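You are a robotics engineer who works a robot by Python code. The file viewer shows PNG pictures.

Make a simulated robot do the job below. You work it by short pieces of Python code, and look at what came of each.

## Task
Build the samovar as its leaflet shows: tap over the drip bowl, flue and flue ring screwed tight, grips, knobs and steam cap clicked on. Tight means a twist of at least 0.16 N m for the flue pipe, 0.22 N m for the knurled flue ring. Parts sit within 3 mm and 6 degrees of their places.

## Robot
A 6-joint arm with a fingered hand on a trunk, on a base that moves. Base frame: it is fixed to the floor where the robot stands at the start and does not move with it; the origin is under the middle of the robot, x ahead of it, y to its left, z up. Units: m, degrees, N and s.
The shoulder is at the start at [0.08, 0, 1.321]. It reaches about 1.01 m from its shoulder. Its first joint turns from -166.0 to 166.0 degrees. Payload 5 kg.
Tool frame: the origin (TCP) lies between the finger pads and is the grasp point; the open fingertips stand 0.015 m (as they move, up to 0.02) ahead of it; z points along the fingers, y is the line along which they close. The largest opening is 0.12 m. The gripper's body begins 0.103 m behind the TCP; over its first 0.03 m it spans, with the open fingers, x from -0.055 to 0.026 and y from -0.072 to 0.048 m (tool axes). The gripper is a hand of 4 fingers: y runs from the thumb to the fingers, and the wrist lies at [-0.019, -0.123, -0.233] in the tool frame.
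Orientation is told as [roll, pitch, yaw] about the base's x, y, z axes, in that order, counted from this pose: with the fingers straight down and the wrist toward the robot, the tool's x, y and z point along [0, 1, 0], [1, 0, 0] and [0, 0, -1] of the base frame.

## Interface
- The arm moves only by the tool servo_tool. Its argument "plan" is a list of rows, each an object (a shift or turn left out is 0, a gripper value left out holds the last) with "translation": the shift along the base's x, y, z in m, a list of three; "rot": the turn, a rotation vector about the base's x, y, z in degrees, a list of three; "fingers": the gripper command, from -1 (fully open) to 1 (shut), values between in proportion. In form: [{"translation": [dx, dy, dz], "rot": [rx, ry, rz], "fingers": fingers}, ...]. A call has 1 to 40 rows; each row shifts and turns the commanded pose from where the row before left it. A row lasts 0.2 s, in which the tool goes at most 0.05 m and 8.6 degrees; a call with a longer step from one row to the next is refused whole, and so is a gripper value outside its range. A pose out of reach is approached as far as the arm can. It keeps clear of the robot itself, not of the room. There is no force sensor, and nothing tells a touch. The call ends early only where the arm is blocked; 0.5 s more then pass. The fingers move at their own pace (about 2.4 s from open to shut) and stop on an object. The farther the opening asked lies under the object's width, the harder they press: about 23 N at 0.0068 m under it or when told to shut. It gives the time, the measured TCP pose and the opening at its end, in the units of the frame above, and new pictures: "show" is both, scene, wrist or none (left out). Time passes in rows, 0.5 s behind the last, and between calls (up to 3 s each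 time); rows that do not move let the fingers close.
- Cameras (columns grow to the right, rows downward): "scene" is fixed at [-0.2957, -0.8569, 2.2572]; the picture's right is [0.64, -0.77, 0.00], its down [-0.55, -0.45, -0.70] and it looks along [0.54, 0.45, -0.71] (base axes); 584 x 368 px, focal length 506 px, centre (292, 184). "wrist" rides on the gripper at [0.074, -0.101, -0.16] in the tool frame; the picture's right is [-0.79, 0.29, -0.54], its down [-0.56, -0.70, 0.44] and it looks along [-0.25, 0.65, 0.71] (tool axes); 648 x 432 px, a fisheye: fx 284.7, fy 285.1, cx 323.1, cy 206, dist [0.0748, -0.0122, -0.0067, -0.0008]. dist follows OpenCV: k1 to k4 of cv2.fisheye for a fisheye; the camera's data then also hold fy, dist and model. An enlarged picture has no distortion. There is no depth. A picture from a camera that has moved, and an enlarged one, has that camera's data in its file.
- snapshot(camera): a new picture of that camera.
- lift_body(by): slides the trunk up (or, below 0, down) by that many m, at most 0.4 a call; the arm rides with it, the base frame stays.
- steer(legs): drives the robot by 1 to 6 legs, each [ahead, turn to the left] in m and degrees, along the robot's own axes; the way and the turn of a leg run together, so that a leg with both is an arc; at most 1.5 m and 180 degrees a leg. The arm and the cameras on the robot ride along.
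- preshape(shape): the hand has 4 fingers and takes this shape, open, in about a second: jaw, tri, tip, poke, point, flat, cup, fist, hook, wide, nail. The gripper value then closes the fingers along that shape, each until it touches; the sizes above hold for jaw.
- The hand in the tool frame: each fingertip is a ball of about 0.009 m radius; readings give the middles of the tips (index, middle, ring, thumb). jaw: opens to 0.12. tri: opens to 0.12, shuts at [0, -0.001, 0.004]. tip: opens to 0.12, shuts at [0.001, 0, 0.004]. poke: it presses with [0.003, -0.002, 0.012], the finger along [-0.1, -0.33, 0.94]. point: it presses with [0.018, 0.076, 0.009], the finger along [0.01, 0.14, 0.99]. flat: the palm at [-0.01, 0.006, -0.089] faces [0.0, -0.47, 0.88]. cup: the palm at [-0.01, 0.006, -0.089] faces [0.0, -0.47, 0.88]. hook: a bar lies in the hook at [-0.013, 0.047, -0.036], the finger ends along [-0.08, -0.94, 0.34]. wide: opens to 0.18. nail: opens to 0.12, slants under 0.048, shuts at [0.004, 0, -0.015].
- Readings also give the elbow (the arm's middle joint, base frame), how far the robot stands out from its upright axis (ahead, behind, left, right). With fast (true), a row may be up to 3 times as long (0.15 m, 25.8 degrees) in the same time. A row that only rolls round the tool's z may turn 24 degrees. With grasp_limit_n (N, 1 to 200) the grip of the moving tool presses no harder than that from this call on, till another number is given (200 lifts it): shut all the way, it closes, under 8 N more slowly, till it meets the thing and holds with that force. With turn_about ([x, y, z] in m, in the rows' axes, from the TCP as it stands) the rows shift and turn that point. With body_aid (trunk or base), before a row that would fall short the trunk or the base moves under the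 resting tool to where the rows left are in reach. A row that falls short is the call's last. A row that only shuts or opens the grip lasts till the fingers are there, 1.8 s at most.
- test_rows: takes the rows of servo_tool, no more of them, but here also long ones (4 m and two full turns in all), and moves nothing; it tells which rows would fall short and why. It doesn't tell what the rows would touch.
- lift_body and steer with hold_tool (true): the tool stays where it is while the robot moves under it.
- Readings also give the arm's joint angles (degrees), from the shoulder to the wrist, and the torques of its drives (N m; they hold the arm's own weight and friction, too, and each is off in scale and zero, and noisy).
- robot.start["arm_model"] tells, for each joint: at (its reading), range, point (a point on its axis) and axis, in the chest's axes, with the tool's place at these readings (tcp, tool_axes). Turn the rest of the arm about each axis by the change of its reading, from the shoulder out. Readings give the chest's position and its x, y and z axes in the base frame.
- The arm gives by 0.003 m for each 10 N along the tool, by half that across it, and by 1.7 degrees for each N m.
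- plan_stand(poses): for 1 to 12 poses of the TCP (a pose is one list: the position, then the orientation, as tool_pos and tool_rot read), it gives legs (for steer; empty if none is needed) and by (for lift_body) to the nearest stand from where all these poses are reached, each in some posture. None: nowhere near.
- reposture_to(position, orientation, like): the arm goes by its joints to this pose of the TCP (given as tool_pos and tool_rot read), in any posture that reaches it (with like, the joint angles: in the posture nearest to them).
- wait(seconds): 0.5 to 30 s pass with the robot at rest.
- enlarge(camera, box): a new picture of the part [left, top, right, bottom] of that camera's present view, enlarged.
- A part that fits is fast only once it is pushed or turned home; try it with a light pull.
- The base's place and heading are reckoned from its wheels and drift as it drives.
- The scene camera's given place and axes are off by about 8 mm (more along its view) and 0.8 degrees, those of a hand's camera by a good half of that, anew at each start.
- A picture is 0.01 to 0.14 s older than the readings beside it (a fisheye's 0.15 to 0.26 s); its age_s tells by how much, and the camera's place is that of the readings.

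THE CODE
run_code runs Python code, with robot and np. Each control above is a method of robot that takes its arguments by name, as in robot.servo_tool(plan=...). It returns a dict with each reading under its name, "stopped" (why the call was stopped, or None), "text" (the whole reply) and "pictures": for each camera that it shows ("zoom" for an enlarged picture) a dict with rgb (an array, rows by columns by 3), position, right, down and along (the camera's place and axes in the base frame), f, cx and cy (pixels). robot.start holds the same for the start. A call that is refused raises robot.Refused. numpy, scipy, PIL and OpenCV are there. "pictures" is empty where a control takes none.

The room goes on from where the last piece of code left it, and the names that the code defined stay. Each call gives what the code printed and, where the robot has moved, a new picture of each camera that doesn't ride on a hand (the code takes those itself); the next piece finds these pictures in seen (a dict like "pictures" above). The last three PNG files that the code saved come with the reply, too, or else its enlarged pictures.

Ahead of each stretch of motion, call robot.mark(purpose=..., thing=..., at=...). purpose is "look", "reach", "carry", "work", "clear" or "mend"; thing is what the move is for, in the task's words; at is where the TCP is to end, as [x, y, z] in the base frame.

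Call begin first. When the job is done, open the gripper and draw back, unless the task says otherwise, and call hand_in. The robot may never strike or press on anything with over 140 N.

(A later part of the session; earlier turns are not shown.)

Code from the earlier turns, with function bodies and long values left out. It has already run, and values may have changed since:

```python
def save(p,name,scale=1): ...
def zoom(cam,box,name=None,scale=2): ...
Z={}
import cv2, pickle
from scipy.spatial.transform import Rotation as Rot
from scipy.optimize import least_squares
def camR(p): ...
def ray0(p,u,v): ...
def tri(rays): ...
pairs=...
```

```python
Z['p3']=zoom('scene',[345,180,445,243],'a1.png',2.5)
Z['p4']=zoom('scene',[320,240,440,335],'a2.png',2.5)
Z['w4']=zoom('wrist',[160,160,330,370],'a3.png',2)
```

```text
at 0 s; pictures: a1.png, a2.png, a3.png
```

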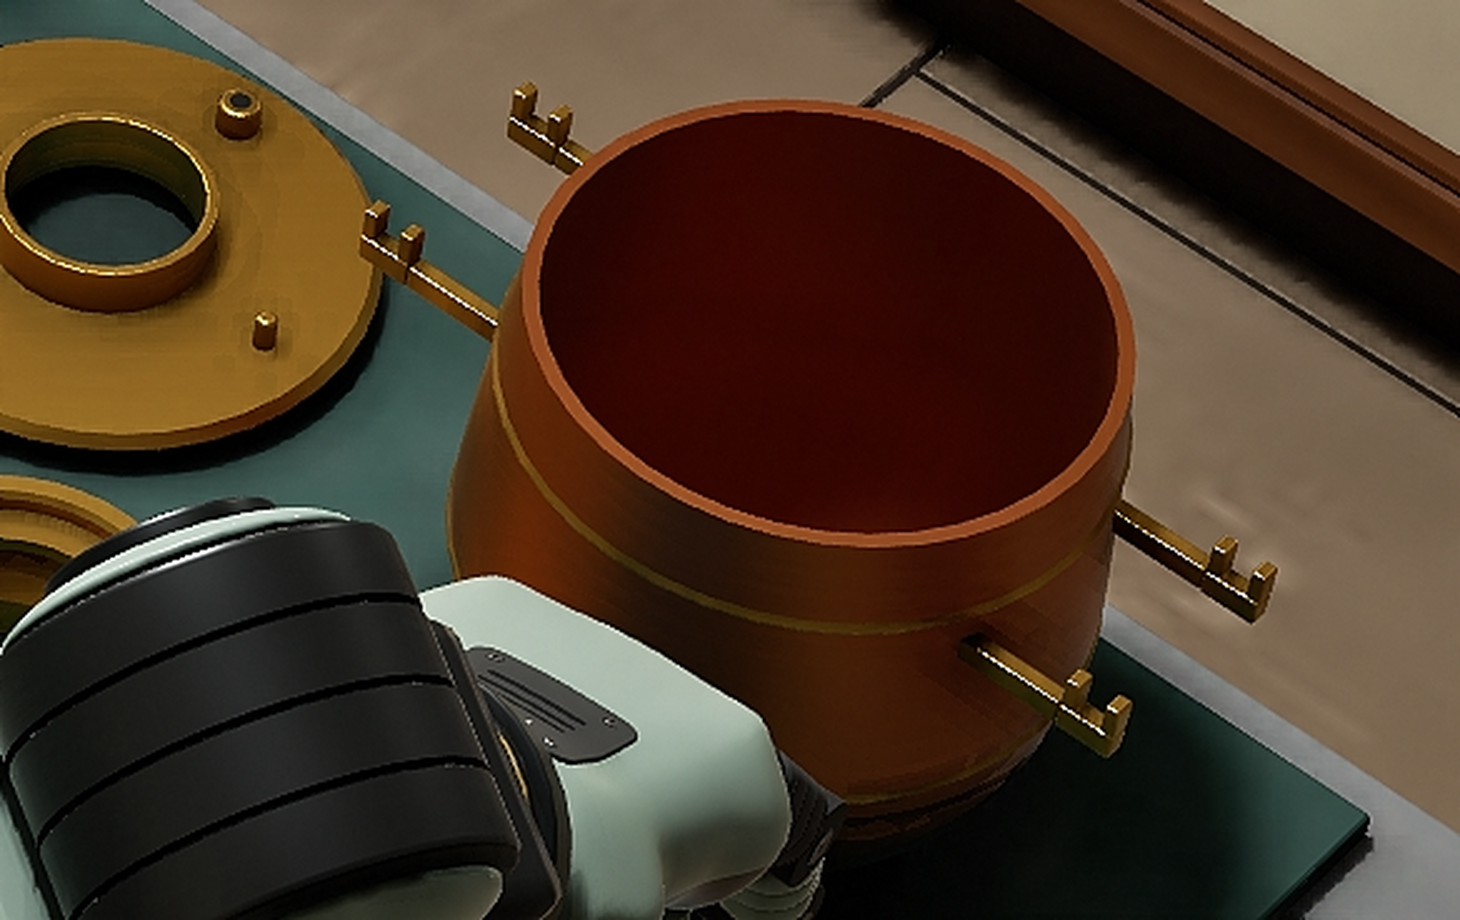

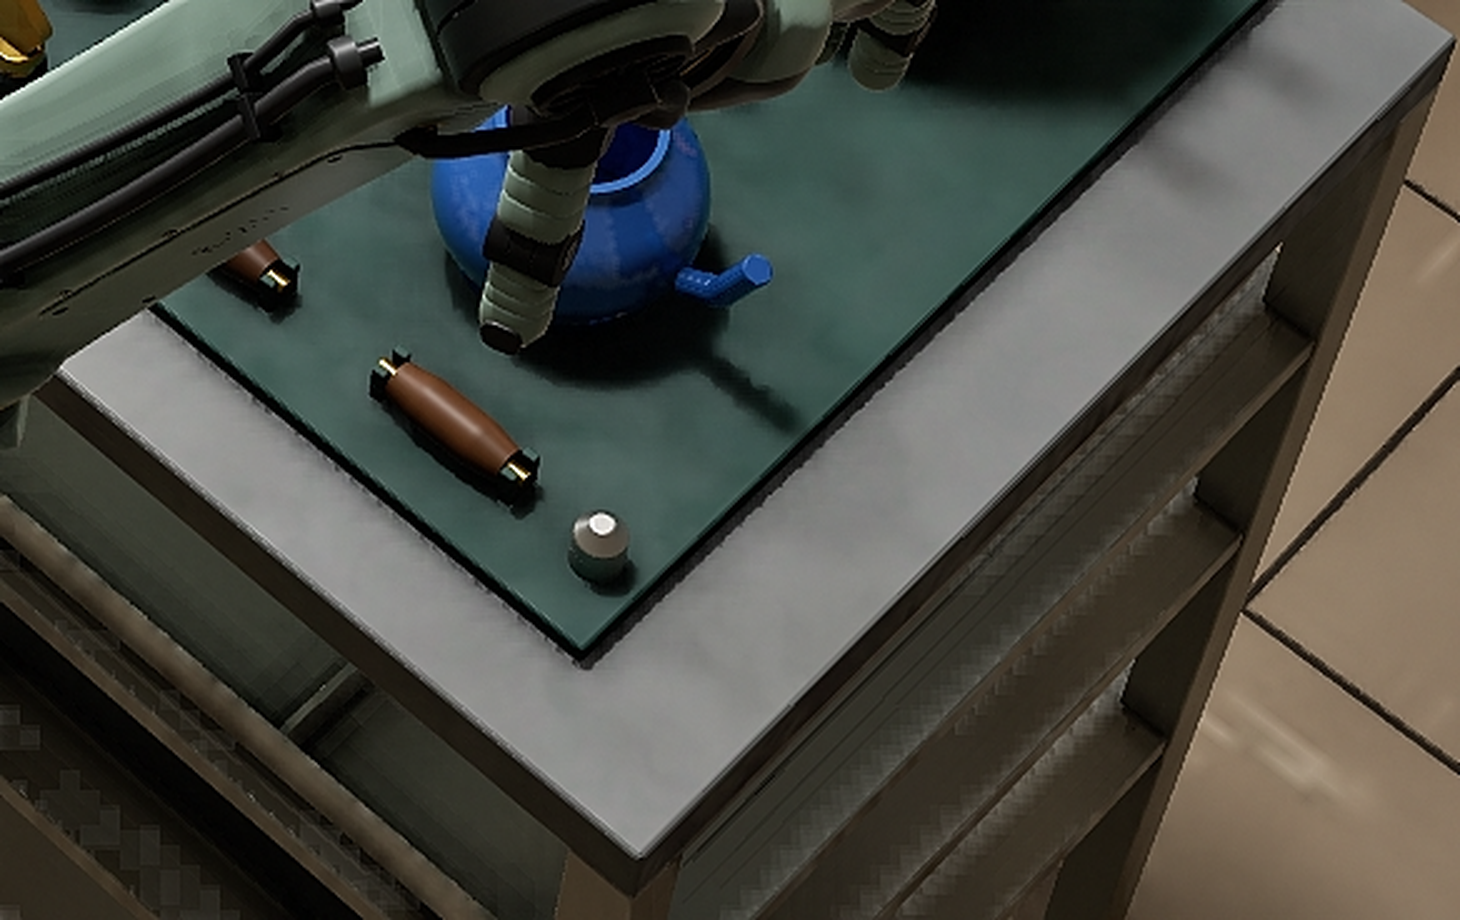

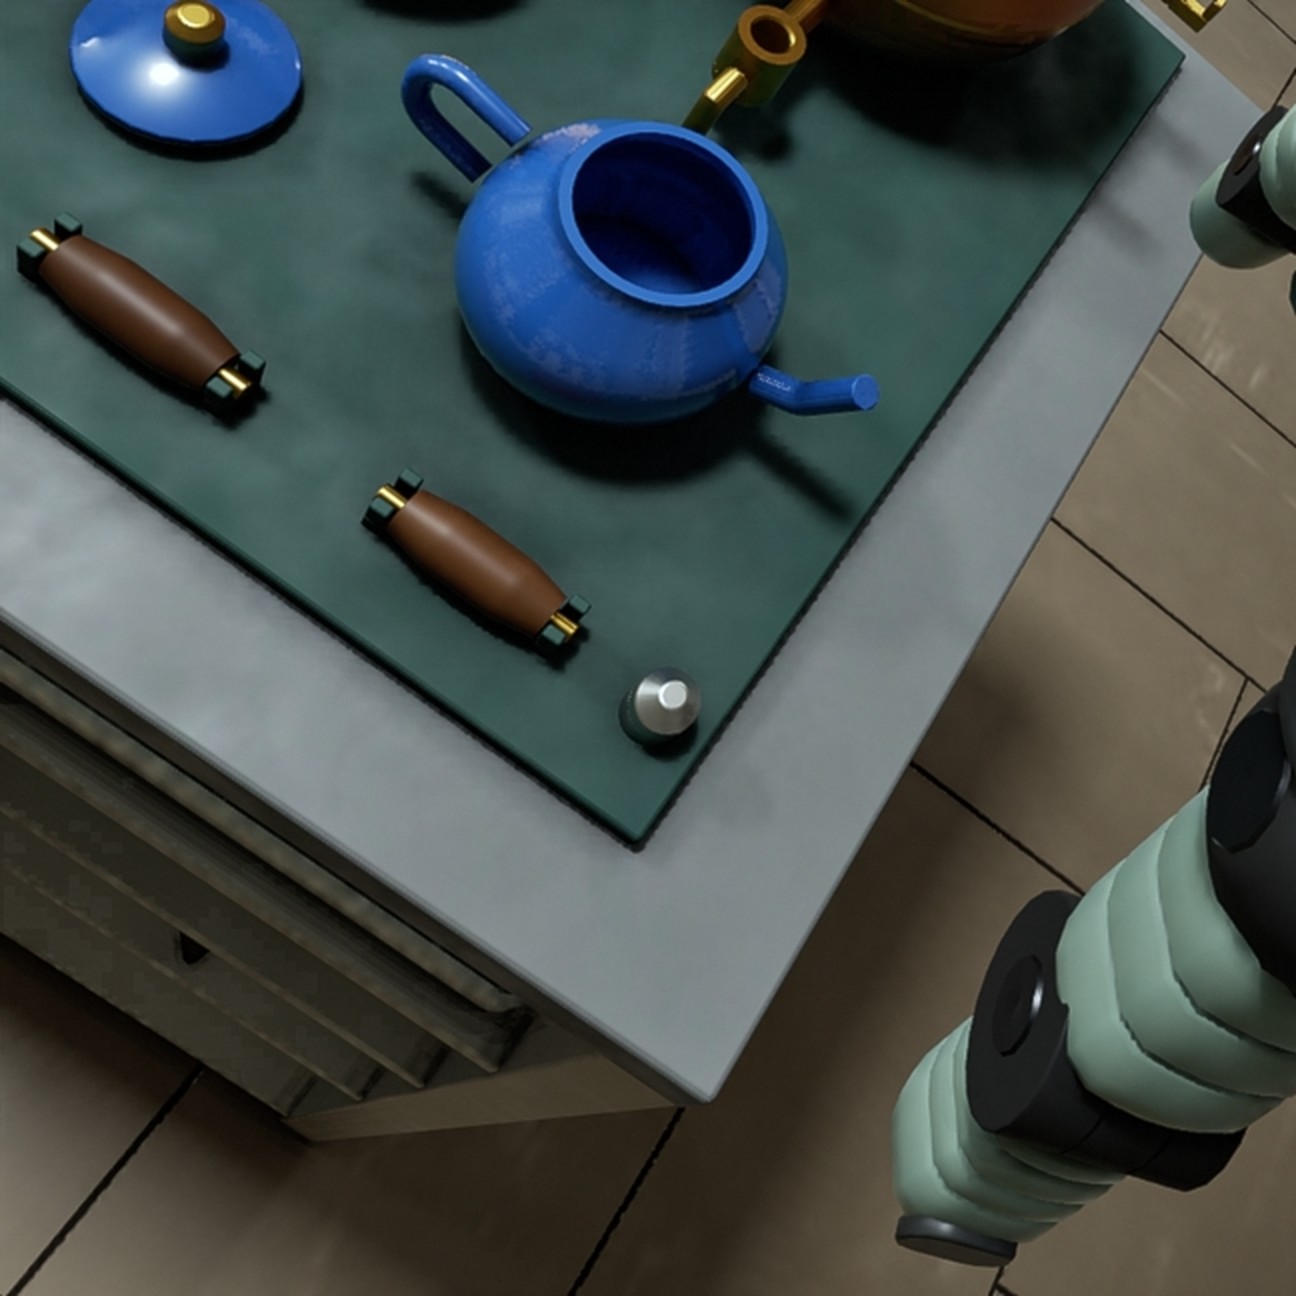

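```python
pairs.update({'cap':(('p4',601,523),('w4',673,694)),'spout':(('p4',757,269),('w4',865,392)),'matFR':(('p4',581,651),('w4',637,840)),'tabFR':(('p4',637,858),('w4',708,1098)),
'matBR':(('p3',1368,817),('w3',1129,973)),'vent':(('p3',239,101),('w3',520,430)),'pin2':(('p3',265,318),('w3',541,572)),
'f1':(('p3',524,88),('w3',774,431)),'f2':(('p3',377,206),('w3',680,480)),'f3':(('p3',1265,567),('w3',1217,845)),'f4':(('p3',1120,700),('w3',1165,919)),
'knob2':(('p2',344,329),('w1',591,885)),'bowl':(('p1',591,385),('w1',857,642)),'strainer':(('p2',785,307),('w2',681,390)),'ring':(('p2',538,204),('w2',457,277)),'dripring':(('base',517,598),('w1',105,45))})
names=list(pairs)
X0=[]
for k in names:
    a,b=pairs[k]; o,d=ray0(Z[b[0]],b[1]/2,b[2]/2); X0.append(o+d*(0.85-o[2])/d[2])
def projc(p,X,dp=np.zeros(3),dr=np.zeros(3)):
    R=Rot.from_rotvec(dr).as_matrix()@camR(p); q=(X-(p['position']+dp))@R
    return np.array([p['f']*q[0]/q[2]+p['cx'],p['f']*q[1]/q[2]+p['cy']])
def res(x):
    r=[x[0:3]/0.006,x[3:6]/0.01,x[6:9]/0.003,x[9:12]/0.005]
    P=x[12:].reshape(-1,3)
    for k,X in zip(names,P):
        a,b=pairs[k]
        r.append((projc(Z[a[0]],X,x[0:3],x[3:6])-(np.array(a[1:])+.5)/2.5+.0)/1.0)
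        r.append((projc(Z[b[0]],X,x[6:9],x[9:12])-(np.array(b[1:])+.5)/2+.0)/1.0)
    i=names.index
    r.append([(P[i('matFR'),2]-P[i('matBR'),2])/0.001,(P[i('basecorner'),2]-P[i('basecorner2'),2])/0.001,(P[i('f1'),2]-P[i('f4'),2])/0.001,(P[i('knob1'),2]-P[i('knob2'),2])/0.001,(P[i('basecorner'),2]-P[i('matFR'),2]-0.008)/0.004])
    return np.concatenate(r)
s=least_squares(res,np.r_[np.zeros(12),np.ravel(X0)],loss='soft_l1')
print(s.x[:3],np.degrees(s.x[3:6]),s.x[6:9],np.degrees(s.x[9:12]),s.cost)
P0=dict(zip(names,s.x[12:].reshape(-1,3)))
for j,k in enumerate(names): print(k,P0[k],s.fun[12+4*j:16+4*j].round(1))
sc0=s.x[:12].copy()
```

```text
[0.0024 0.0021 0.0027] [-0.0639 -0.1753 -0.9901] [-0.0006 -0.0005 -0.0006] [0.2265 0.0026 0.1627] 6.691687849417778
cup [ 0.6757 -0.0271  0.8665] [ 0.2 -0.4 -0.2  0.5]
knob1 [ 0.6117 -0.0609  0.8621] [ 0.2 -0.  -0.1 -0. ]
grate [ 0.6104 -0.1637  0.8557] [ 0.1  0.4 -0.  -0.5]
gasket [ 0.8664 -0.0589  0.8433] [-0.7  0.2  1.3 -0.3]
neck [ 0.7618 -0.1603  0.8764] [-0.8  0.3  1.5 -0.4]
basecorner [0.77   0.2016 0.8351] [ 0.2 -0.2 -0.2  0.2]
basecorner2 [1.0203 0.2076 0.835 ] [ 0.4 -0.1 -0.6  0.1]
pin [ 0.9078 -0.1512  0.8485] [ 0.1  0.  -0.1 -0. ]
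cap [ 0.5574 -0.4922  0.8513] [ 0.1 -0.1 -0.1  0. ]
spout [ 0.6471 -0.4912  0.8956] [ 0. -0. -0.  0.]
matFR [ 0.5255 -0.5073  0.8283] [-0.2 -0.2  0.2  0.1]
tabFR [ 0.4787 -0.5604  0.8181] [ 0.2 -0.1 -0.1  0.1]
matBR [ 0.9393 -0.5587  0.8286] [ 0.3 -0.3 -0.7  0.6]
vent [ 0.9506 -0.2168  0.8541] [ 0.3  0.2 -0.3 -0.3]
pin2 [ 0.8903 -0.264   0.8523] [ 0.1  0.2 -0.1 -0.2]
f1 [ 0.9079 -0.3158  0.9566] [ 0.3 -0.1 -0.4  0.1]
f2 [ 0.8523 -0.3081  0.955 ] [-0.  -0.   0.   0.1]
f3 [ 0.882  -0.5321  0.9556] [ 0.   0.3  0.  -0.4]
f4 [ 0.8245 -0.525   0.9564] [-0.2  0.   0.3 -0.1]
knob2 [ 0.6051 -0.1127  0.8622] [-0.2 -0.3  0.1  0.4]
bowl [ 0.7582 -0.0676  0.8686] [-0.4  0.4  0.6 -0.5]
strainer [ 0.657  -0.2028  0.889 ] [ 0.1 -0.5 -0.1  0.5]
ring [ 0.6712 -0.1195  0.852 ] [ 0.  -0.1 -0.   0.1]
dripring [0.8132 0.2759 0.8397] [-0.2  0.3  0.3 -0.3]
at 0 s; pictures: none, as the robot has not moved
```

```python
Z['t1']=zoom('scene',[90,180,390,368],'a1.png',2)
Z['w5']=zoom('wrist',[0,150,240,432],'a2.png',1.5)
def rayc(p,u,v,dp,dr):
    o,d=ray0(p,u,v); return o+dp,Rot.from_rotvec(dr).apply(d)
def onz(r,z): o,d=r; return o+d*(z-o[2])/d[2]
ps=robot.start['pictures']['scene']
for uv in [(115,113),(370,325),(455,243),(197,75),(263,137)]:
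    print(uv,onz(rayc(ps,*uv,sc0[:3],sc0[3:6]),0.825))
AM=robot.start['arm_model']
JI=[0,1,3,4,5,6]
AT=np.array(AM['at']);AP=np.array(AM['point']);AA=np.array(AM['axis']);RNG=np.array(AM['range'])
def fk(q):
    R=np.eye(3);t=np.zeros(3);pts=[]
    for i in JI:
        pts.append(R@AP[i]+t)
        Ri=Rot.from_rotvec(AA[i]/np.linalg.norm(AA[i])*np.radians(q[i]-AT[i])).as_matrix()
        t=t+R@(AP[i]-Ri@AP[i]);R=R@Ri
    return R@np.array(AM['tcp'])+t,R@np.array(AM['tool_axes']).T,np.array(pts)
print(np.linalg.norm(AP[3]-AP[1]),np.linalg.norm(AP[5]-AP[3]))
for q4 in [2,10,20,40]:
    q=AT.copy();q[3]=q4;print(q4,np.linalg.norm(fk(q)[2][4]-AP[1]))
print(robot.plan_stand(poses=[[0.95,0.28,1.1,0,0,0],[0.95,0.28,1.1,0,0,90],[0.95,0.28,1.1,0,0,-45],[0.866,-0.42,0.96,0,0,0],[0.56,-0.49,0.84,0,0,0]])['text'])
```

```text
(115, 113) [0.6682 0.9476 0.825 ]
(370, 325) [ 0.4846 -0.5539  0.825 ]
(455, 243) [ 0.9493 -0.6184  0.825 ]
(197, 75) [1.1243 0.8792 0.825 ]
(263, 137) [0.9651 0.3016 0.825 ]
0.40899603910062504 0.342135484859434
2 0.7483325344283683
10 0.7510252636007547
20 0.7492868102203794
40 0.7288971520163471
legs: [[0.225, 0.0]]
by: 0.0
at 0 s; pictures: scene, a1.png, a2.png
```

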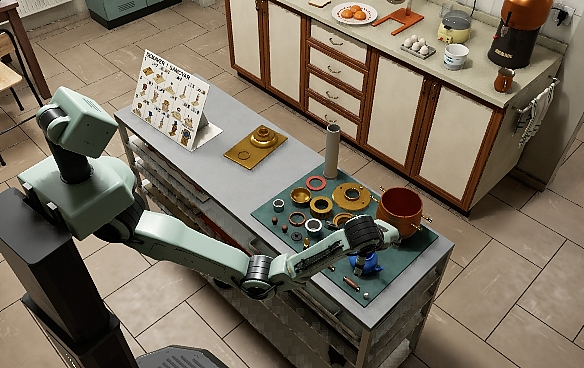

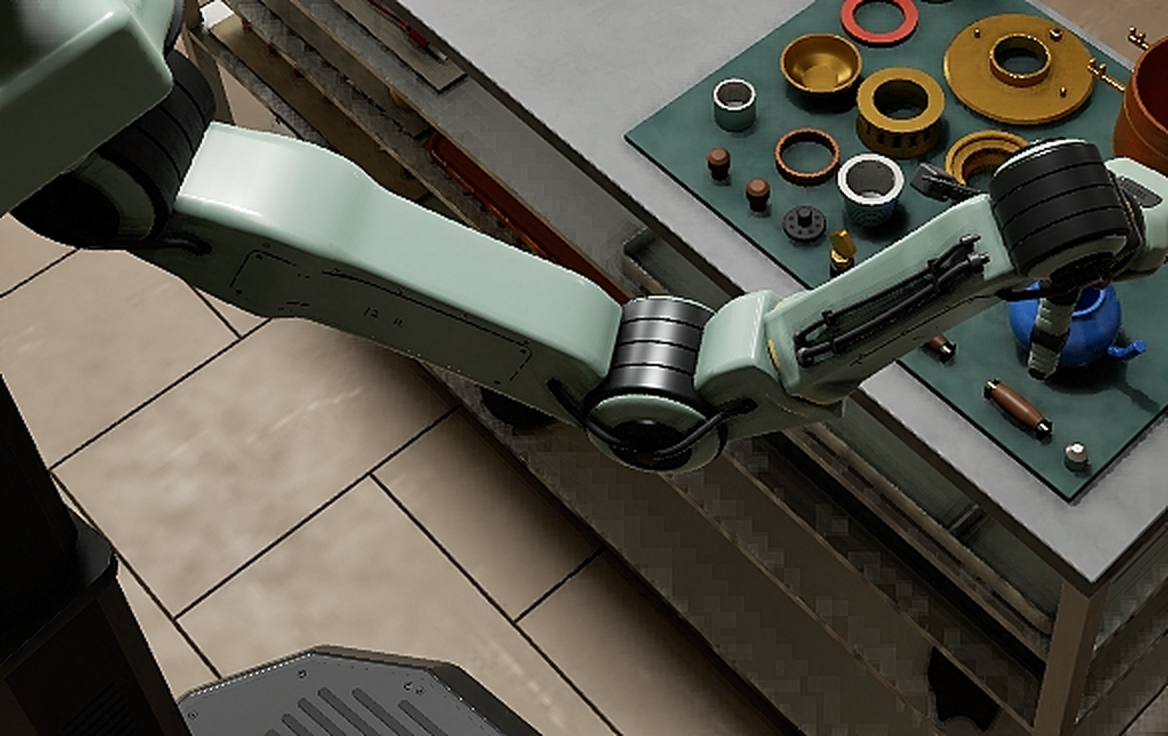

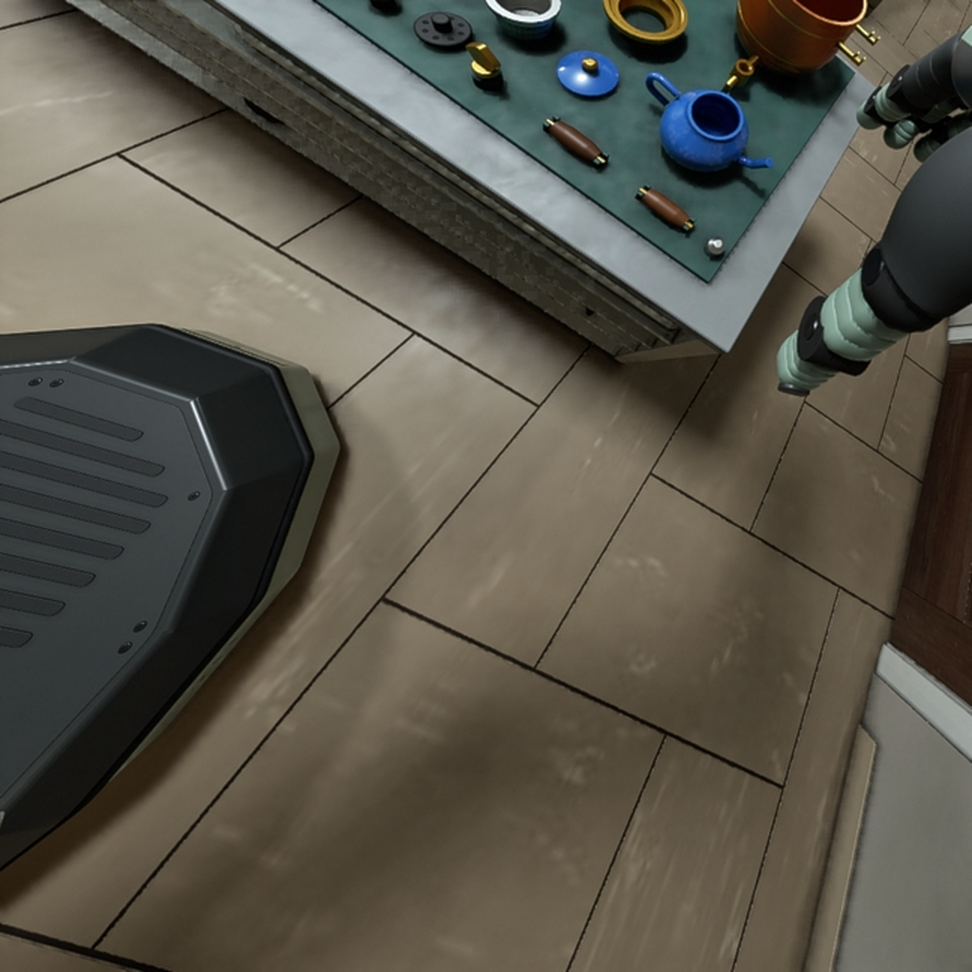

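```python
for uv in [(185,332),(308,370),(340,445),(297,572),(90,805),(0,336)]:
    print(uv,[onz(rayc(Z['w5'],uv[0]/1.5,uv[1]/1.5,sc0[6:9],sc0[9:12]),z)[:2] for z in (0.05,0.12,0.2)])
for uv in [(318,645),(455,662),(540,734)]:
    print(uv,[onz(rayc(Z['t1'],uv[0]/2,uv[1]/2,sc0[:3],sc0[3:6]),z)[:2] for z in (0.12,0.2,0.3)])
R0=np.array([[0,1,0],[1,0,0],[0,0,-1.]]).T
def Rtool(rpy): return Rot.from_euler('xyz',rpy,degrees=True).as_matrix()@R0
def ik(pos,R,chest,head,q0=None):
    Rc=Rot.from_euler('z',head,degrees=True).as_matrix()
    pl=Rc.T@(np.array(pos)-chest);Rl=Rc.T@R
    q0=AT.copy() if q0 is None else np.array(q0,float)
    def f(x):
        q=np.zeros(7);q[JI]=x;p,Rr,_=fk(q)
        return np.r_[(p-pl),0.2*Rot.from_matrix(Rr@Rl.T).as_rotvec()]
    lo,hi=RNG[JI,0],RNG[JI,1]
    s=least_squares(f,np.clip(q0[JI],lo+.01,hi-.01),bounds=(lo,hi),x_scale=50,max_nfev=60)
    q=np.zeros(7);q[JI]=s.x
    return q,np.linalg.norm(s.fun)
for ch in [(0.2,0,1.32),(0.2,0,1.5)]:
  print(ch)
  for pos in [(0.965,0.30,0.9),(0.965,0.3,1.1),(0.965,0.3,1.25),(0.866,-0.42,0.96),(0.56,-0.49,0.84),(0.61,-0.06,0.85)]:
    out=[]
    for yaw in [-90,-60,-30,0,30,60,90,120]:
        q0=AT.copy();q0[0]=-np.degrees(np.arctan2(pos[1],pos[0]-0.28));q0[4]=0;q0[6]=0;q0[5]=-90
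        q,e=ik(pos,Rtool([0,0,yaw]),np.array(ch),0,q0);out.append('%d:%s'%(yaw,'q6=%d,q4=%d'%(q[5],q[3]) if e<1e-3 else '--'))
    print(pos,out)
```

```text
(185, 332) [array([0.2795, 0.0933]), array([0.2869, 0.0636]), array([0.2955, 0.0297])]
(308, 370) [array([ 0.2866, -0.0828]), array([ 0.2937, -0.1024]), array([ 0.3018, -0.1248])]
(340, 445) [array([ 0.2134, -0.2094]), array([ 0.2247, -0.2218]), array([ 0.2375, -0.2359])]
(297, 572) [array([ 0.0733, -0.2906]), array([ 0.0925, -0.2983]), array([ 0.1145, -0.3071])]
(90, 805) [array([-0.1299, -0.2792]), array([-0.099 , -0.2875]), array([-0.0637, -0.2971])]
(0, 336) [array([0.2118, 0.2422]), array([0.2231, 0.204 ]), array([0.2361, 0.1604])]
(318, 645) [array([0.2245, 0.2435]), array([0.2051, 0.2025]), array([0.1809, 0.1511])]
(455, 662) [array([0.3087, 0.1041]), array([0.2862, 0.0682]), array([0.2581, 0.0234])]
(540, 734) [array([ 0.3072, -0.0321]), array([ 0.2847, -0.0628]), array([ 0.2566, -0.1013])]
(0.2, 0, 1.32)
(0.965, 0.3, 0.9) ['-90:--', '-60:q6=-89,q4=21', '-30:q6=-86,q4=58', '0:q6=-78,q4=70', '30:q6=-75,q4=70', '60:q6=-78,q4=57', '90:q6=-77,q4=17', '120:--']
(0.965, 0.3, 1.1) ['-90:--', '-60:q6=-110,q4=42', '-30:q6=-105,q4=67', '0:q6=-100,q4=78', '30:q6=-97,q4=78', '60:q6=-98,q4=67', '90:q6=-100,q4=41', '120:--']
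(0.965, 0.3, 1.25) ['-90:--', '-60:q6=-114,q4=28', '-30:q6=-112,q4=60', '0:q6=-109,q4=72', '30:q6=-107,q4=72', '60:q6=-106,q4=60', '90:q6=-103,q4=27', '120:--']
(0.866, -0.42, 0.96) ['-90:q6=-97,q4=71', '-60:q6=-89,q4=82', '-30:q6=-86,q4=82', '0:q6=-89,q4=71', '30:q6=-95,q4=50', '60:--', '90:--', '120:--']
(0.56, -0.49, 0.84) ['-90:q6=-88,q4=106', '-60:q6=-83,q4=107', '-30:q6=-88,q4=101', '0:q6=-99,q4=89', '30:q6=-111,q4=73', '60:--', '90:--', '120:--']
(0.61, -0.06, 0.85) ['-90:--', '-60:q6=-106,q4=137', '-30:q6=-90,q4=142', '0:q6=-90,q4=141', '30:q6=-103,q4=135', '60:--', '90:--', '120:--']
(0.2, 0, 1.5)
(0.965, 0.3, 0.9) ['-90:--', '-60:--', '-30:--', '0:q6=-49,q4=40', '30:q6=-45,q4=40', '60:--', '90:--', '120:--']
(0.965, 0.3, 1.1) ['-90:--', '-60:q6=-93,q4=27', '-30:q6=-89,q4=60', '0:q6=-81,q4=72', '30:q6=-78,q4=72', '60:q6=-81,q4=59', '90:q6=-82,q4=26', '120:--']
(0.965, 0.3, 1.25) ['-90:--', '-60:q6=-109,q4=42', '-30:q6=-103,q4=67', '0:q6=-97,q4=78', '30:q6=-94,q4=78', '60:q6=-96,q4=67', '90:q6=-98,q4=41', '120:--']
(0.866, -0.42, 0.96) ['-90:q6=-75,q4=50', '-60:q6=-65,q4=63', '-30:q6=-61,q4=64', '0:q6=-65,q4=50', '30:--', '60:--', '90:--', '120:--']
(0.56, -0.49, 0.84) ['-90:q6=-61,q4=80', '-60:q6=-54,q4=82', '-30:q6=-62,q4=75', '0:q6=-75,q4=61', '30:q6=-84,q4=36', '60:--', '90:--', '120:--']
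(0.61, -0.06, 0.85) ['-90:q6=-100,q4=103', '-60:q6=-80,q4=111', '-30:q6=-58,q4=115', '0:q6=-57,q4=114', '30:q6=-76,q4=109', '60:q6=-95,q4=101', '90:q6=-109,q4=92', '120:--']
at 0 s; pictures: none, as the robot has not moved
```

```python
lib=r'''
import numpy as np, cv2
from PIL import Image, ImageDraw
from scipy.spatial.transform import Rotation as Rot
from scipy.optimize import least_squares
from scipy import ndimage as ndi
def rv(v): return Rot.from_rotvec(v).as_matrix()
def campose(p,cal=None,extra=None):
    cal=CAL if cal is None else cal
    R=p['R0'];c=np.array(p['position'],float)
    if p['cam']=='scene': return rv(cal['s'][3:])@R,c+cal['s'][:3]
    c=c+R@cal['w'][:3];R=R@rv(cal['w'][3:])
    e=cal.get(p['view']) if extra is None else extra
    if e is not None:
        D=rv(e[3:]);c=p['tcp']+D@(c-p['tcp'])+e[:3];R=D@R
    return R,c
def proj(p,X,pose=None):
    R,c=campose(p) if pose is None else pose
    q=(np.asarray(X,float)-c)@R
    if p.get('model')=='fisheye':
        r=np.hypot(q[...,0],q[...,1])+1e-12;th=np.arctan2(r,q[...,2]);k=p['dist']
        td=th*(1+k[0]*th**2+k[1]*th**4+k[2]*th**6+k[3]*th**8)
        return np.stack([p['f']*td*q[...,0]/r+p['cx'],p['fy']*td*q[...,1]/r+p['cy']],-1)
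    return np.stack([p['f']*q[...,0]/q[...,2]+p['cx'],p['f']*q[...,1]/q[...,2]+p['cy']],-1)
def ray(p,u,v,s=1):
    u=u/s;v=v/s;R,c=campose(p)
    if p.get('model')=='fisheye':
        K=np.array([[p['f'],0,p['cx']],[0,p['fy'],p['cy']],[0,0,1]])
        q=cv2.fisheye.undistortPoints(np.array([[[u,v]]],float),K,np.array(p['dist']))[0,0];d=np.array([q[0],q[1],1])
    else: d=np.array([(u-p['cx'])/p['f'],(v-p['cy'])/p['f'],1])
    d=R@d;return c,d/np.linalg.norm(d)
def tag(p,cam):
    p=dict(p);p['cam']=cam;p['R0']=camR(p);p['view']=ST['view'] if cam=='wrist' else 'scene';p['tcp']=ST['pos'].copy();p['Rt']=ST['R'].copy();p['n']=ST['n'];return p
def snap(cam):
    p=tag(robot.snapshot(camera=cam)['pictures'][cam],cam);FULL[cam]=p;return p
def full(cam):
    if cam not in FULL or (cam=='wrist' and FULL[cam]['view']!=ST['view']): snap(cam)
    return FULL[cam]
def zbox(cam,box):
    return tag(robot.enlarge(camera=cam,box=[int(round(b)) for b in box])['pictures']['zoom'],cam)
def zat(cam,X,rad):
    p=full(cam);R,c=campose(p);X=np.array(X,float);d=X-c;d/=np.linalg.norm(d)
    a=np.cross(d,R[:,1]);a/=np.linalg.norm(a);b=np.cross(d,a)
    uv=proj(p,X+rad*np.array([a,-a,b,-b]));m=proj(p,X);H,W=p['rgb'].shape[:2]
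    h=max(np.abs(uv-m).max()*(1 if cam=='scene' else 0.85),(26 if cam=='scene' else 22))
    box=[max(m[0]-h,0),max(m[1]-h,0),min(m[0]+h,W),min(m[1]+h,H)]
    return zbox(cam,box)
def circ(c,r,n=90,ax=None,a0=0,a1=360):
    t=np.radians(np.linspace(a0,a1,n,endpoint=False));P=np.stack([r*np.cos(t),r*np.sin(t),0*t],-1)
    if ax is not None: P=P@ax.T
    return P+np.array(c,float)
def draw(p,curves=(),pts=(),s=2,crop=None,marks=(),gamma=1):
    a=p['rgb'] if gamma==1 else (255*(p['rgb']/255.)**gamma).astype(np.uint8)
    im=Image.fromarray(a);im=im.resize((int(im.width*s),int(im.height*s)),Image.LANCZOS);d=ImageDraw.Draw(im)
    cols=['#00ffff','#ff00ff','#00ff00','#ffffff','#ffff00','#ff4040']
    for i,C in enumerate(curves):
        for u,v in proj(p,C)*s:
            if abs(u)<1e4 and abs(v)<1e4: d.rectangle([u-.5,v-.5,u+.5,v+.5],fill=cols[i%6])
    for i,X in enumerate(pts):
        u,v=proj(p,X)*s;d.line([u-6,v,u+6,v],fill=cols[i%6]);d.line([u,v-6,u,v+6],fill=cols[i%6])
    for u,v in marks: d.rectangle([u*s-1,v*s-1,u*s+1,v*s+1],fill='#ff0000')
    return im if crop is None else im.crop([int(c*s) for c in crop])
def sheet(ims,name,cols=2):
    w=max(i.width for i in ims);h=max(i.height for i in ims);rows=-(-len(ims)//cols)
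    S=Image.new('RGB',(w*min(cols,len(ims)),h*rows))
    for k,i in enumerate(ims): S.paste(i,(k%cols*w,k//cols*h))
    S.save(name)
def fimg(p):
    if 'fl' not in p: p['fl']=ndi.gaussian_filter(p['rgb'].astype(np.float32),(0.7,0.7,0))
    return p['fl']
def edges(p,C,win=3,thr=5,pose=None,closed=True):
    uv=proj(p,C,pose);t=(np.roll(uv,-1,0)-np.roll(uv,1,0)) if closed else np.gradient(uv,axis=0)
    n=np.stack([t[:,1],-t[:,0]],-1);n/=np.linalg.norm(n,axis=1)[:,None]+1e-9;t=np.stack([-n[:,1],n[:,0]],-1)
    s=np.arange(-win-1,win+1.01,0.25);F=fimg(p);prof=0
    for o in (-1,0,1):
        P=uv[:,None]+s[None,:,None]*n[:,None]+o*t[:,None]-0.5
        prof=prof+np.stack([ndi.map_coordinates(F[...,c],[P[...,1],P[...,0]],order=1,mode='nearest') for c in range(3)],-1)/3
    g=np.linalg.norm(prof[:,6:]-prof[:,:-6],axis=-1)/1.5;ss=s[3:-3]
    gw=g*np.exp(-0.5*(ss/win)**2*0.7)
    pk=np.zeros_like(g,bool);pk[:,1:-1]=(g[:,1:-1]>=g[:,:-2])&(g[:,1:-1]>g[:,2:])
    i=np.argmax(gw*pk,1);k=np.arange(len(uv));H,W=F.shape[:2]
    ok=pk[k,i]&(g[k,i]>thr)&(uv[:,0]>3)&(uv[:,0]<W-3)&(uv[:,1]>3)&(uv[:,1]<H-3)
    i=np.clip(i,1,len(ss)-2);a,b,c=g[k,i-1],g[k,i],g[k,i+1]
    off=ss[i]+0.25*np.clip(0.5*(a-c)/(a-2*b+c-1e-9),-1,1)
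    return ok,uv+off[:,None]*n,n
'''
open('lib.py','w').write(lib);exec(lib)
FULL={}
ST={'view':'v0','n':0,'pos':np.array(robot.start['tool_pos']),'R':Rtool(robot.start['tool_rot'])}
pw=snap('wrist');Rw=pw['R0']
CAL={'s':sc0[:6].copy(),'w':np.r_[Rw.T@sc0[6:9],Rw.T@sc0[9:12]]}
PART={'base':(0.955,0.28,0.86,0.07),'drip':(0.813,0.276,0.84,0.04),'cup':(0.676,-0.027,0.85,0.04),'bowl':(0.758,-0.068,0.855,0.055),'gasket':(0.866,-0.059,0.84,0.055),'neck':(0.762,-0.16,0.86,0.06),'ring':(0.671,-0.12,0.845,0.045),'grate':(0.61,-0.164,0.845,0.035),'strainer':(0.657,-0.203,0.865,0.05),'lid':(0.9,-0.208,0.845,0.085),'body':(0.866,-0.42,0.93,0.12),'knob1':(0.612,-0.061,0.85,0.03),'knob2':(0.605,-0.113,0.85,0.03),'cap':(0.557,-0.492,0.84,0.03),'crown':(0.765,-0.28,0.855,0.06),'teapot':(0.657,-0.41,0.87,0.1),'tlid':(0.65,-0.28,0.84,0.04),'key':(0.59,-0.22,0.86,0.04),'grip1':(0.58,-0.33,0.84,0.05),'grip2':(0.565,-0.43,0.84,0.05),'flue':(0.955,-0.05,0.94,0.13)}
T0={}
for k,v in PART.items():
    for cam in ('scene','wrist'):
        try: T0[k,cam]=zat(cam,v[:3],v[3])
        except Exception as e: print(k,cam,e)
ks=list(PART)
sheet([draw(T0[k,'wrist'],pts=[PART[k][:3]],s=0.5) for k in ks if (k,'wrist') in T0],'a1.png',6)
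sheet([draw(T0[k,'scene'],pts=[PART[k][:3]],s=1,crop=[108,0,476,368]) for k in ks if (k,'scene') in T0],'a2.png',6)
print({k:(v['f'],v['rgb'].shape) for k,v in T0.items()})
```

```text
{('base', 'scene'): (3577.6, (368, 584, 3)), ('base', 'wrist'): (1531.6, (648, 648, 3)), ('drip', 'scene'): (3577.6, (368, 584, 3)), ('drip', 'wrist'): (532.6, (648, 648, 3)), ('cup', 'scene'): (3577.6, (368, 584, 3)), ('cup', 'wrist'): (1457.7, (648, 648, 3)), ('bowl', 'scene'): (3577.6, (368, 584, 3)), ('bowl', 'wrist'): (1861.9, (648, 648, 3)), ('gasket', 'scene'): (3577.6, (368, 584, 3)), ('gasket', 'wrist'): (2248.7, (648, 648, 3)), ('neck', 'scene'): (3577.6, (368, 584, 3)), ('neck', 'wrist'): (2045.7, (648, 648, 3)), ('ring', 'scene'): (3577.6, (368, 584, 3)), ('ring', 'wrist'): (1989.6, (648, 648, 3)), ('grate', 'scene'): (3577.6, (368, 584, 3)), ('grate', 'wrist'): (2051.5, (648, 648, 3)), ('strainer', 'scene'): (3577.6, (368, 584, 3)), ('strainer', 'wrist'): (2117.4, (648, 648, 3)), ('lid', 'scene'): (3577.6, (368, 584, 3)), ('lid', 'wrist'): (2075.0, (648, 648, 3)), ('body', 'scene'): (2620.2, (368, 584, 3)), ('body', 'wrist'): (1586.9, (648, 648, 3)), ('knob1', 'scene'): (3577.6, (368, 584, 3)), ('knob1', 'wrist'): (1396.0, (648, 648, 3)), ('knob2', 'scene'): (3577.6, (368, 584, 3)), ('knob2', 'wrist'): (1678.7, (648, 648, 3)), ('cap', 'scene'): (3577.6, (368, 584, 3)), ('cap', 'wrist'): (2417.3, (648, 648, 3)), ('crown', 'scene'): (3577.6, (368, 584, 3)), ('crown', 'wrist'): (2417.3, (648, 648, 3)), ('teapot', 'scene'): (3100.6, (368, 584, 3)), ('teapot', 'wrist'): (1559.6, (648, 648, 3)), ('tlid', 'scene'): (3577.6, (368, 584, 3)), ('tlid', 'wrist'): (2417.3, (648, 648, 3)), ('key', 'scene'): (3577.6, (368, 584, 3)), ('key', 'wrist'): (2343.1, (648, 648, 3)), ('grip1', 'scene'):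 (3577.6, (368, 584, 3)), ('grip1', 'wrist'): (2417.3, (648, 648, 3)), ('grip2', 'scene'): (3577.6, (368, 584, 3)), ('grip2', 'wrist'): (2417.3, (648, 648, 3)), ('flue', 'scene'): (2818.7, (368, 584, 3)), ('flue', 'wrist'): (1168.8, (648, 648, 3))}
at 0 s; pictures: a1.png
```

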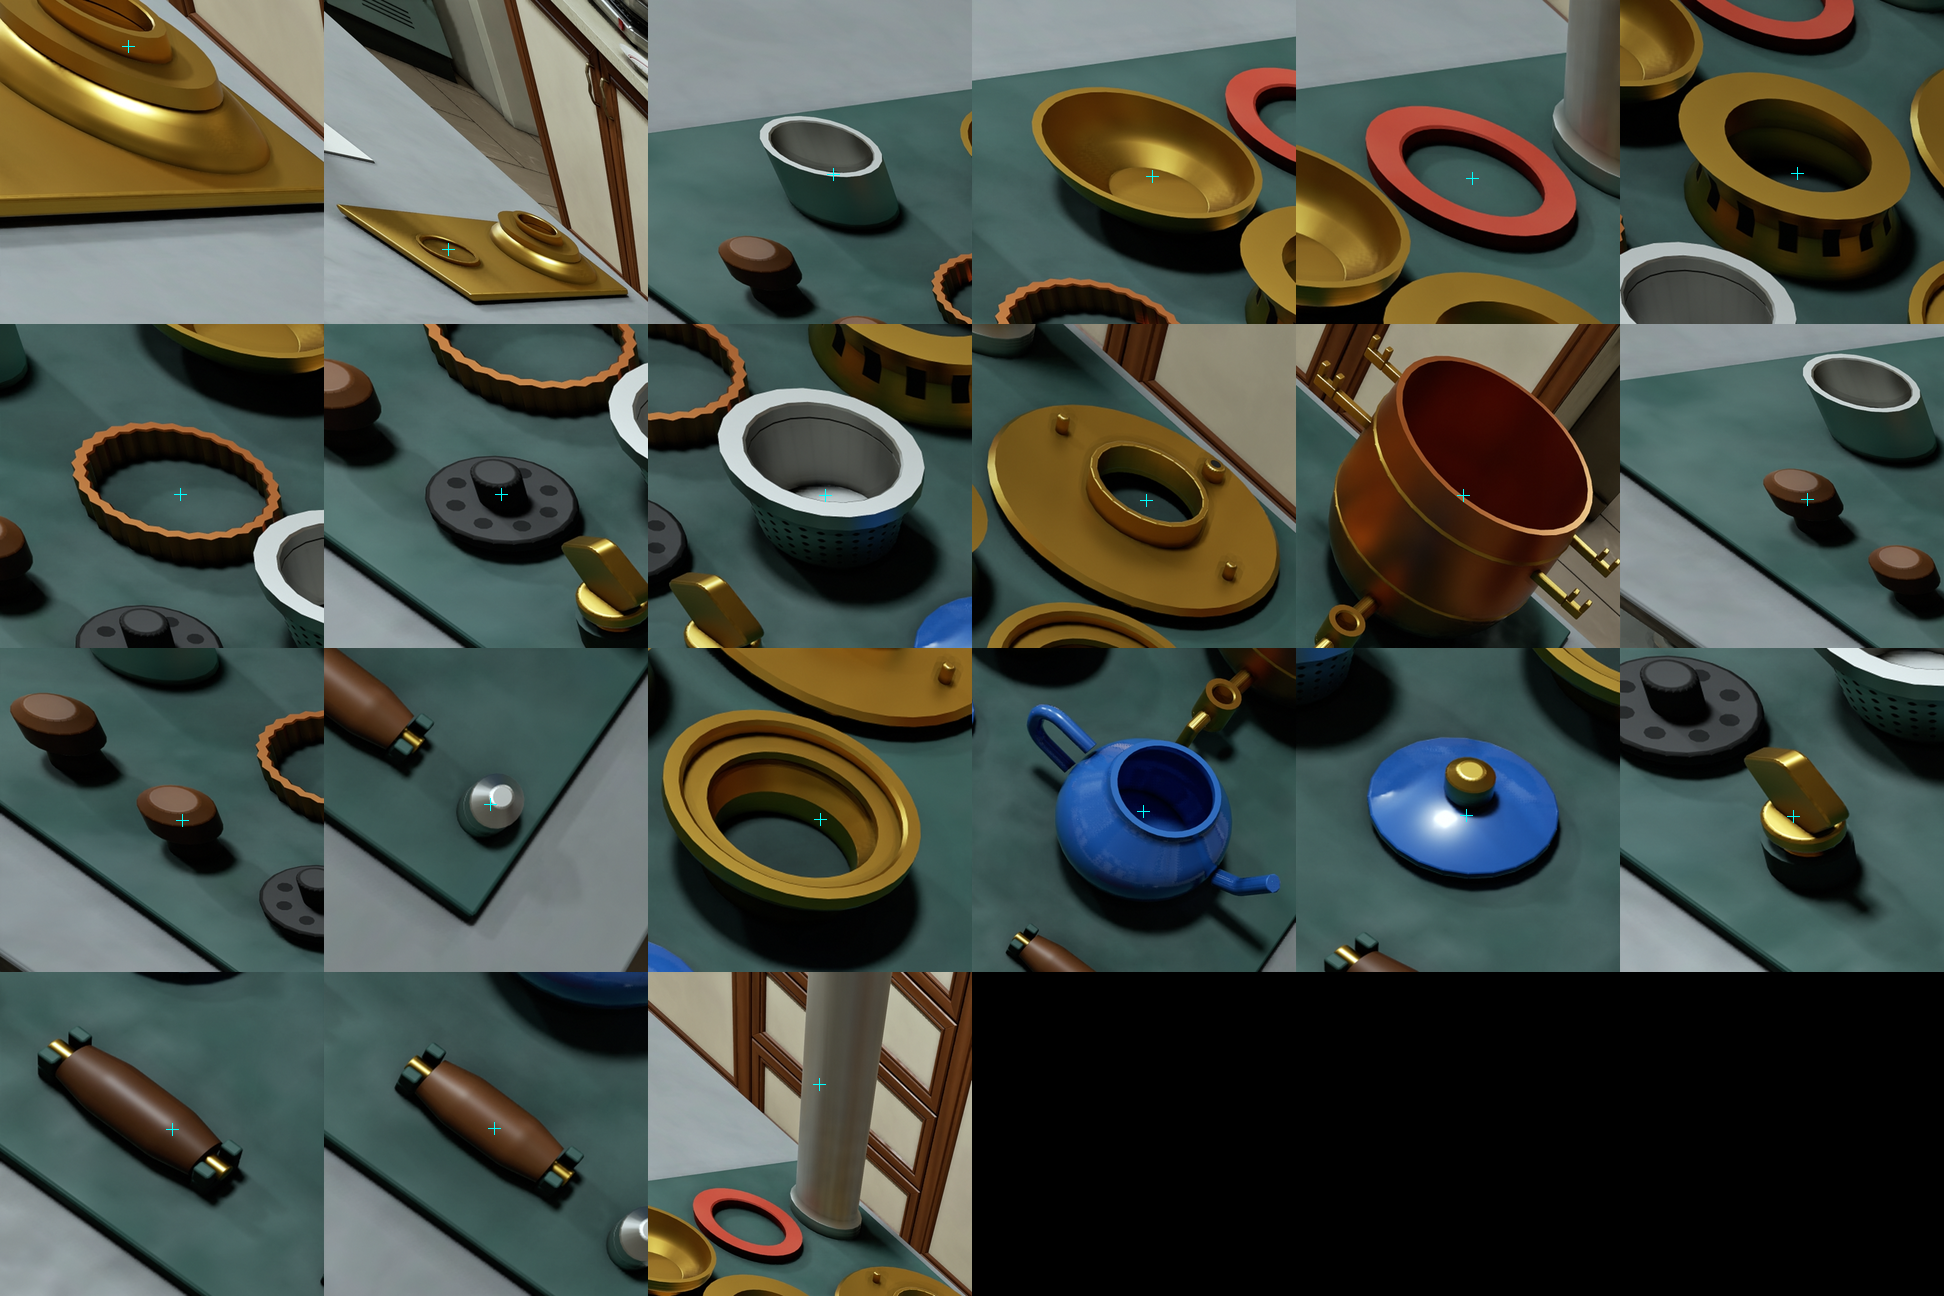

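```python
def reach(pos,R,chest,head):
    d=np.array(pos)+R@np.array([-0.019,-0.123,-0.233])-chest-0.08*np.array([np.cos(np.radians(head)),np.sin(np.radians(head)),0])
    q0=AT.copy();q0[0]=-(np.degrees(np.arctan2(d[1],d[0]))-head);q0[4]=0;q0[6]=0;q0[5]=-90
    return ik(pos,R,chest,head,q0)
for ch,hd in [((0.2,0,1.42),0),((0.21,0.08,1.42),0),((0.22,0.14,1.42),0)]:
  print(ch)
  for pos in [(0.955,0.285,0.88),(0.955,0.285,1.05),(0.955,0.285,1.25),(0.866,-0.42,0.96),(0.657,-0.42,0.88),(0.56,-0.49,0.84),(0.565,-0.43,0.84),(0.61,-0.06,0.85),(0.95,-0.06,1.05)]:
    out=[]
    for yaw in range(-135,136,15):
        q,e=reach(pos,Rtool([0,0,yaw]),np.array(ch),hd)
        if e<1e-3 and q[3]>15 and q[5]>-113: out.append(yaw)
    print(pos,(min(out),max(out),len(out)) if out else None)
```

```text
(0.2, 0, 1.42)
(0.955, 0.285, 0.88) (-45, 75, 9)
(0.955, 0.285, 1.05) (-60, 90, 11)
(0.955, 0.285, 1.25) (-30, 105, 10)
(0.866, -0.42, 0.96) (-120, 30, 11)
(0.657, -0.42, 0.88) (-135, 105, 17)
(0.56, -0.49, 0.84) (-135, 60, 14)
(0.565, -0.43, 0.84) (-135, 60, 14)
(0.61, -0.06, 0.85) (-90, 60, 11)
(0.95, -0.06, 1.05) (-90, 90, 13)
(0.21, 0.08, 1.42)
(0.955, 0.285, 0.88) (-60, 75, 10)
(0.955, 0.285, 1.05) (-90, 105, 14)
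(0.955, 0.285, 1.25) (-15, 75, 7)
(0.866, -0.42, 0.96) (-105, 0, 8)
(0.657, -0.42, 0.88) (-135, 45, 13)
(0.56, -0.49, 0.84) (-135, 15, 11)
(0.565, -0.43, 0.84) (-135, 45, 13)
(0.61, -0.06, 0.85) (-105, 60, 12)
(0.95, -0.06, 1.05) (-90, 90, 13)
(0.22, 0.14, 1.42)
(0.955, 0.285, 0.88) (-75, 90, 12)
(0.955, 0.285, 1.05) (-60, 120, 13)
(0.955, 0.285, 1.25) None
(0.866, -0.42, 0.96) (-90, -15, 6)
(0.657, -0.42, 0.88) (-135, 15, 11)
(0.56, -0.49, 0.84) (-135, 0, 10)
(0.565, -0.43, 0.84) (-135, 15, 11)
(0.61, -0.06, 0.85) (-105, 45, 11)
(0.95, -0.06, 1.05) (-105, 75, 13)
at 0 s; pictures: none, as the robot has not moved
```

```python
lib2=r'''
LOG=[]
def upd(r,reset=False):
    ST['n']+=1;ST['view']='v%d'%ST['n'];ST['pos']=np.array(r['tool_pos']);ST['R']=Rtool(r['tool_rot']);ST['r']=r
    if reset: ST['cp']=ST['pos'].copy();ST['cR']=ST['R'].copy()
    LOG.append({k:v for k,v in r.items() if k!='pictures'});LOG[-1]['cp']=ST['cp'].copy();LOG[-1]['cR']=ST['cR'].copy()
    dr=np.degrees(Rot.from_matrix(ST['R']@ST['cR'].T).as_rotvec())
    print('[%s] t=%.1f'%(ST['view'],r['t']),'pos',r['tool_pos'],'rot',r['tool_rot'],'open',r['opening'],'| dev mm',((ST['pos']-ST['cp'])*1e3).round(1),'deg',dr.round(1),'| q',r['joint angles'],'tq',r['joint torques'],'STOP:' if r['stopped'] else '',r['stopped'] or '')
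    return r
def fo(w,mx=0.12): return float(np.clip(1-2*w/mx,-1,1))
def mkrows(wps,v=0.035,w=7.0,blend=2,ease=2):
    # wps: (pos,R or None,fingers or None[,speed]); corners are rounded, ends eased
    P=[ST['cp'].copy()];Rs=[ST['cR'].copy()];T=[0.];F=[]
    for wp in wps:
        p=P[-1] if wp[0] is None else np.array(wp[0],float);R=Rs[-1] if len(wp)<2 or wp[1] is None else wp[1]
        vv=wp[3] if len(wp)>3 else v
        T.append(T[-1]+max(np.linalg.norm(p-P[-1])/vv,np.degrees(np.linalg.norm(Rot.from_matrix(R@Rs[-1].T).as_rotvec()))/w,1e-3))
        P.append(p);Rs.append(R);F.append(wp[2] if len(wp)>2 else None)
    from scipy.spatial.transform import Slerp
    T=np.array(T);n0=max(int(np.ceil(T[-1]-1e-6)),1);T*=n0/T[-1];sl=Slerp(T,Rot.from_matrix(Rs));P=np.array(P)
    n=n0+blend;rows=[];lp=P[0];lR=Rs[0];lf=None;path=[]
    for k in range(1,n+1):
        ts=np.clip(k-np.linspace(0,blend,9),0,T[-1])
        p=np.array([np.interp(ts,T,P[:,i]).mean() for i in range(3)]);R=sl(ts).mean().as_matrix()
        row={'translation':(p-lp).tolist(),'rot':np.degrees(Rot.from_matrix(R@lR.T).as_rotvec()).tolist()}
        j=min(max(np.searchsorted(T,min(k-0.5-blend/2,T[-1]))-1,0),len(F)-1)
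        fs=[f for f in F[:j+1] if f is not None]
        if fs and fs[-1]!=lf: row['fingers']=lf=fs[-1]
        rows.append(row);lp=p;lR=R;path.append((p,R))
    return rows,path
def run(rows,**kw):
    r=None
    for i in range(0,len(rows),40):
        ch=rows[i:i+40];r=robot.servo_tool(plan=ch,**kw)
        for row in ch:
            ST['cp']=ST['cp']+np.array(row.get('translation',[0,0,0]));ST['cR']=rv(np.radians(row.get('rot',[0,0,0])))@ST['cR']
        upd(r,reset=bool(r['stopped']))
        if r['stopped']: print(r['text']);raise RuntimeError('stopped')
    return r
def go(*wps,v=0.035,w=7.0,blend=2,test=True,**kw):
    rows,path=mkrows(wps,v,w,blend)
    if test and len(rows)<=40:
        t=robot.test_rows(plan=rows);ST['test']=t
        if not TESTOK(t): print(t['text']);raise RuntimeError('test failed')
    return run(rows,**kw)
def grip(f,n=1,**kw): return run([{'fingers':f}]*n,**kw)
def Y(yaw,roll=0,pitch=0): return Rtool([roll,pitch,yaw])
def tips(): return ST['pos']+np.array(ST['r']['fingertips'])@ST['R'].T
'''
open('lib2.py','w').write(lib2);exec(lib2)
ST['cp']=ST['pos'].copy();ST['cR']=ST['R'].copy()
t=robot.test_rows(plan=[{'translation':[0,0.02,0]}]);print({k:v for k,v in t.items() if k!='pictures'})
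t=robot.test_rows(plan=[{'translation':[0.9,0.02,0]}]);print({k:v for k,v in t.items() if k!='pictures'})
robot.mark(purpose='reach',thing='steel fire cup',at=[0.883,-0.189,1.215])
r=upd(robot.lift_body(by=0.10),True)
r=upd(robot.steer(legs=[[0.213,25]]),True);print(r['text'])
save(snap('wrist'),'w.png',2)
```

```text
{'stopped': None, 'text': 'would fall short: row 1 (row 1: joint 5 at its end (1 is at the shoulder); short by 0.006 m and 0.0 degrees; the last pose is in reach with the trunk moved by 0.05 m; with body_aid the robot looks for a place from which the rows are in reach)\nfingertips at the last pose, as now bent (base frame): [[0.58, -0.471, 1.112], [0.581, -0.493, 1.111], [0.581, -0.515, 1.116], [0.443, -0.479, 1.114]]', 'would fall short': 'row 1 (row 1: joint 5 at its end (1 is at the shoulder); short by 0.006 m and 0.0 degrees; the last pose is in reach with the trunk moved by 0.05 m; with body_aid the robot looks for a place from which the rows are in reach)', 'fingertips at the last pose, as now bent (base frame)': [[0.58, -0.471, 1.112], [0.581, -0.493, 1.111], [0.581, -0.515, 1.116], [0.443, -0.479, 1.114]]}
{'stopped': None, 'text': 'would fall short: row 1 (row 1: the arm is stretched; short by 0.658 m and 0.0 degrees; no clear posture reaches the last pose from here; with body_aid the robot looks for a place from which the rows are in reach)\nfingertips at the last pose, as now bent (base frame): [[1.48, -0.471, 1.112], [1.481, -0.493, 1.111], [1.481, -0.515, 1.116], [1.343, -0.479, 1.114]]', 'would fall short': 'row 1 (row 1: the arm is stretched; short by 0.658 m and 0.0 degrees; no clear posture reaches the last pose from here; with body_aid the robot looks for a place from which the rows are in reach)', 'fingertips at the last pose, as now bent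 (base frame)': [[1.48, -0.471, 1.112], [1.481, -0.493, 1.111], [1.481, -0.515, 1.116], [1.343, -0.479, 1.114]]}
[v1] t=1.8 pos [0.5119, -0.4983, 1.2145] rot [0.0, 0.1, 0.0] open 0.1196 | dev mm [0. 0. 0.] deg [0. 0. 0.] | q [59.2, 54.6, 0.0, 85.2, 34.5, -114.3, -37.5] tq [-0.37, 27.06, -1.17, 8.23, 1.05, 1.18, 0.09]  
[v2] t=4.1 pos [0.8821, -0.1921, 1.2152] rot [0.0, 0.1, 24.7] open 0.1199 | dev mm [0. 0. 0.] deg [0. 0. 0.] | q [59.2, 54.7, 0.0, 85.1, 34.5, -114.3, -37.5] tq [-1.48, 26.29, -0.75, 9.46, 0.86, 1.05, -0.03]  
t: 4.1
tool_pos: [0.8821, -0.1921, 1.2152]
tool_rot: [0.0, 0.1, 24.7]
opening: 0.1199
shape: jaw
fingertips: [[0.0079, 0.0683, 0.0039], [-0.0148, 0.069, 0.0052], [-0.0353, 0.0683, 0.0004], [0.0001, -0.0702, 0.0009]]
joint angles: [59.2, 54.7, 0.0, 85.1, 34.5, -114.3, -37.5]
joint torques: [-1.48, 26.29, -0.75, 9.46, 0.86, 1.05, -0.03]
elbow: [0.5735, -0.1184, 1.2128]
trunk travel left (down, up): [-0.697, 0.143]
robot x, y, heading: [0.2072, 0.0473, 24.7]
stands out: [0.605, 0.296, 0.338, 0.575]
chest position: [0.2082, 0.0452, 1.4174]
chest axes: [[0.9087, 0.4174, -0.0013], [-0.4174, 0.9087, 0.0], [0.0012, 0.0005, 1.0]]
at 4 s; pictures: scene, w.png
```

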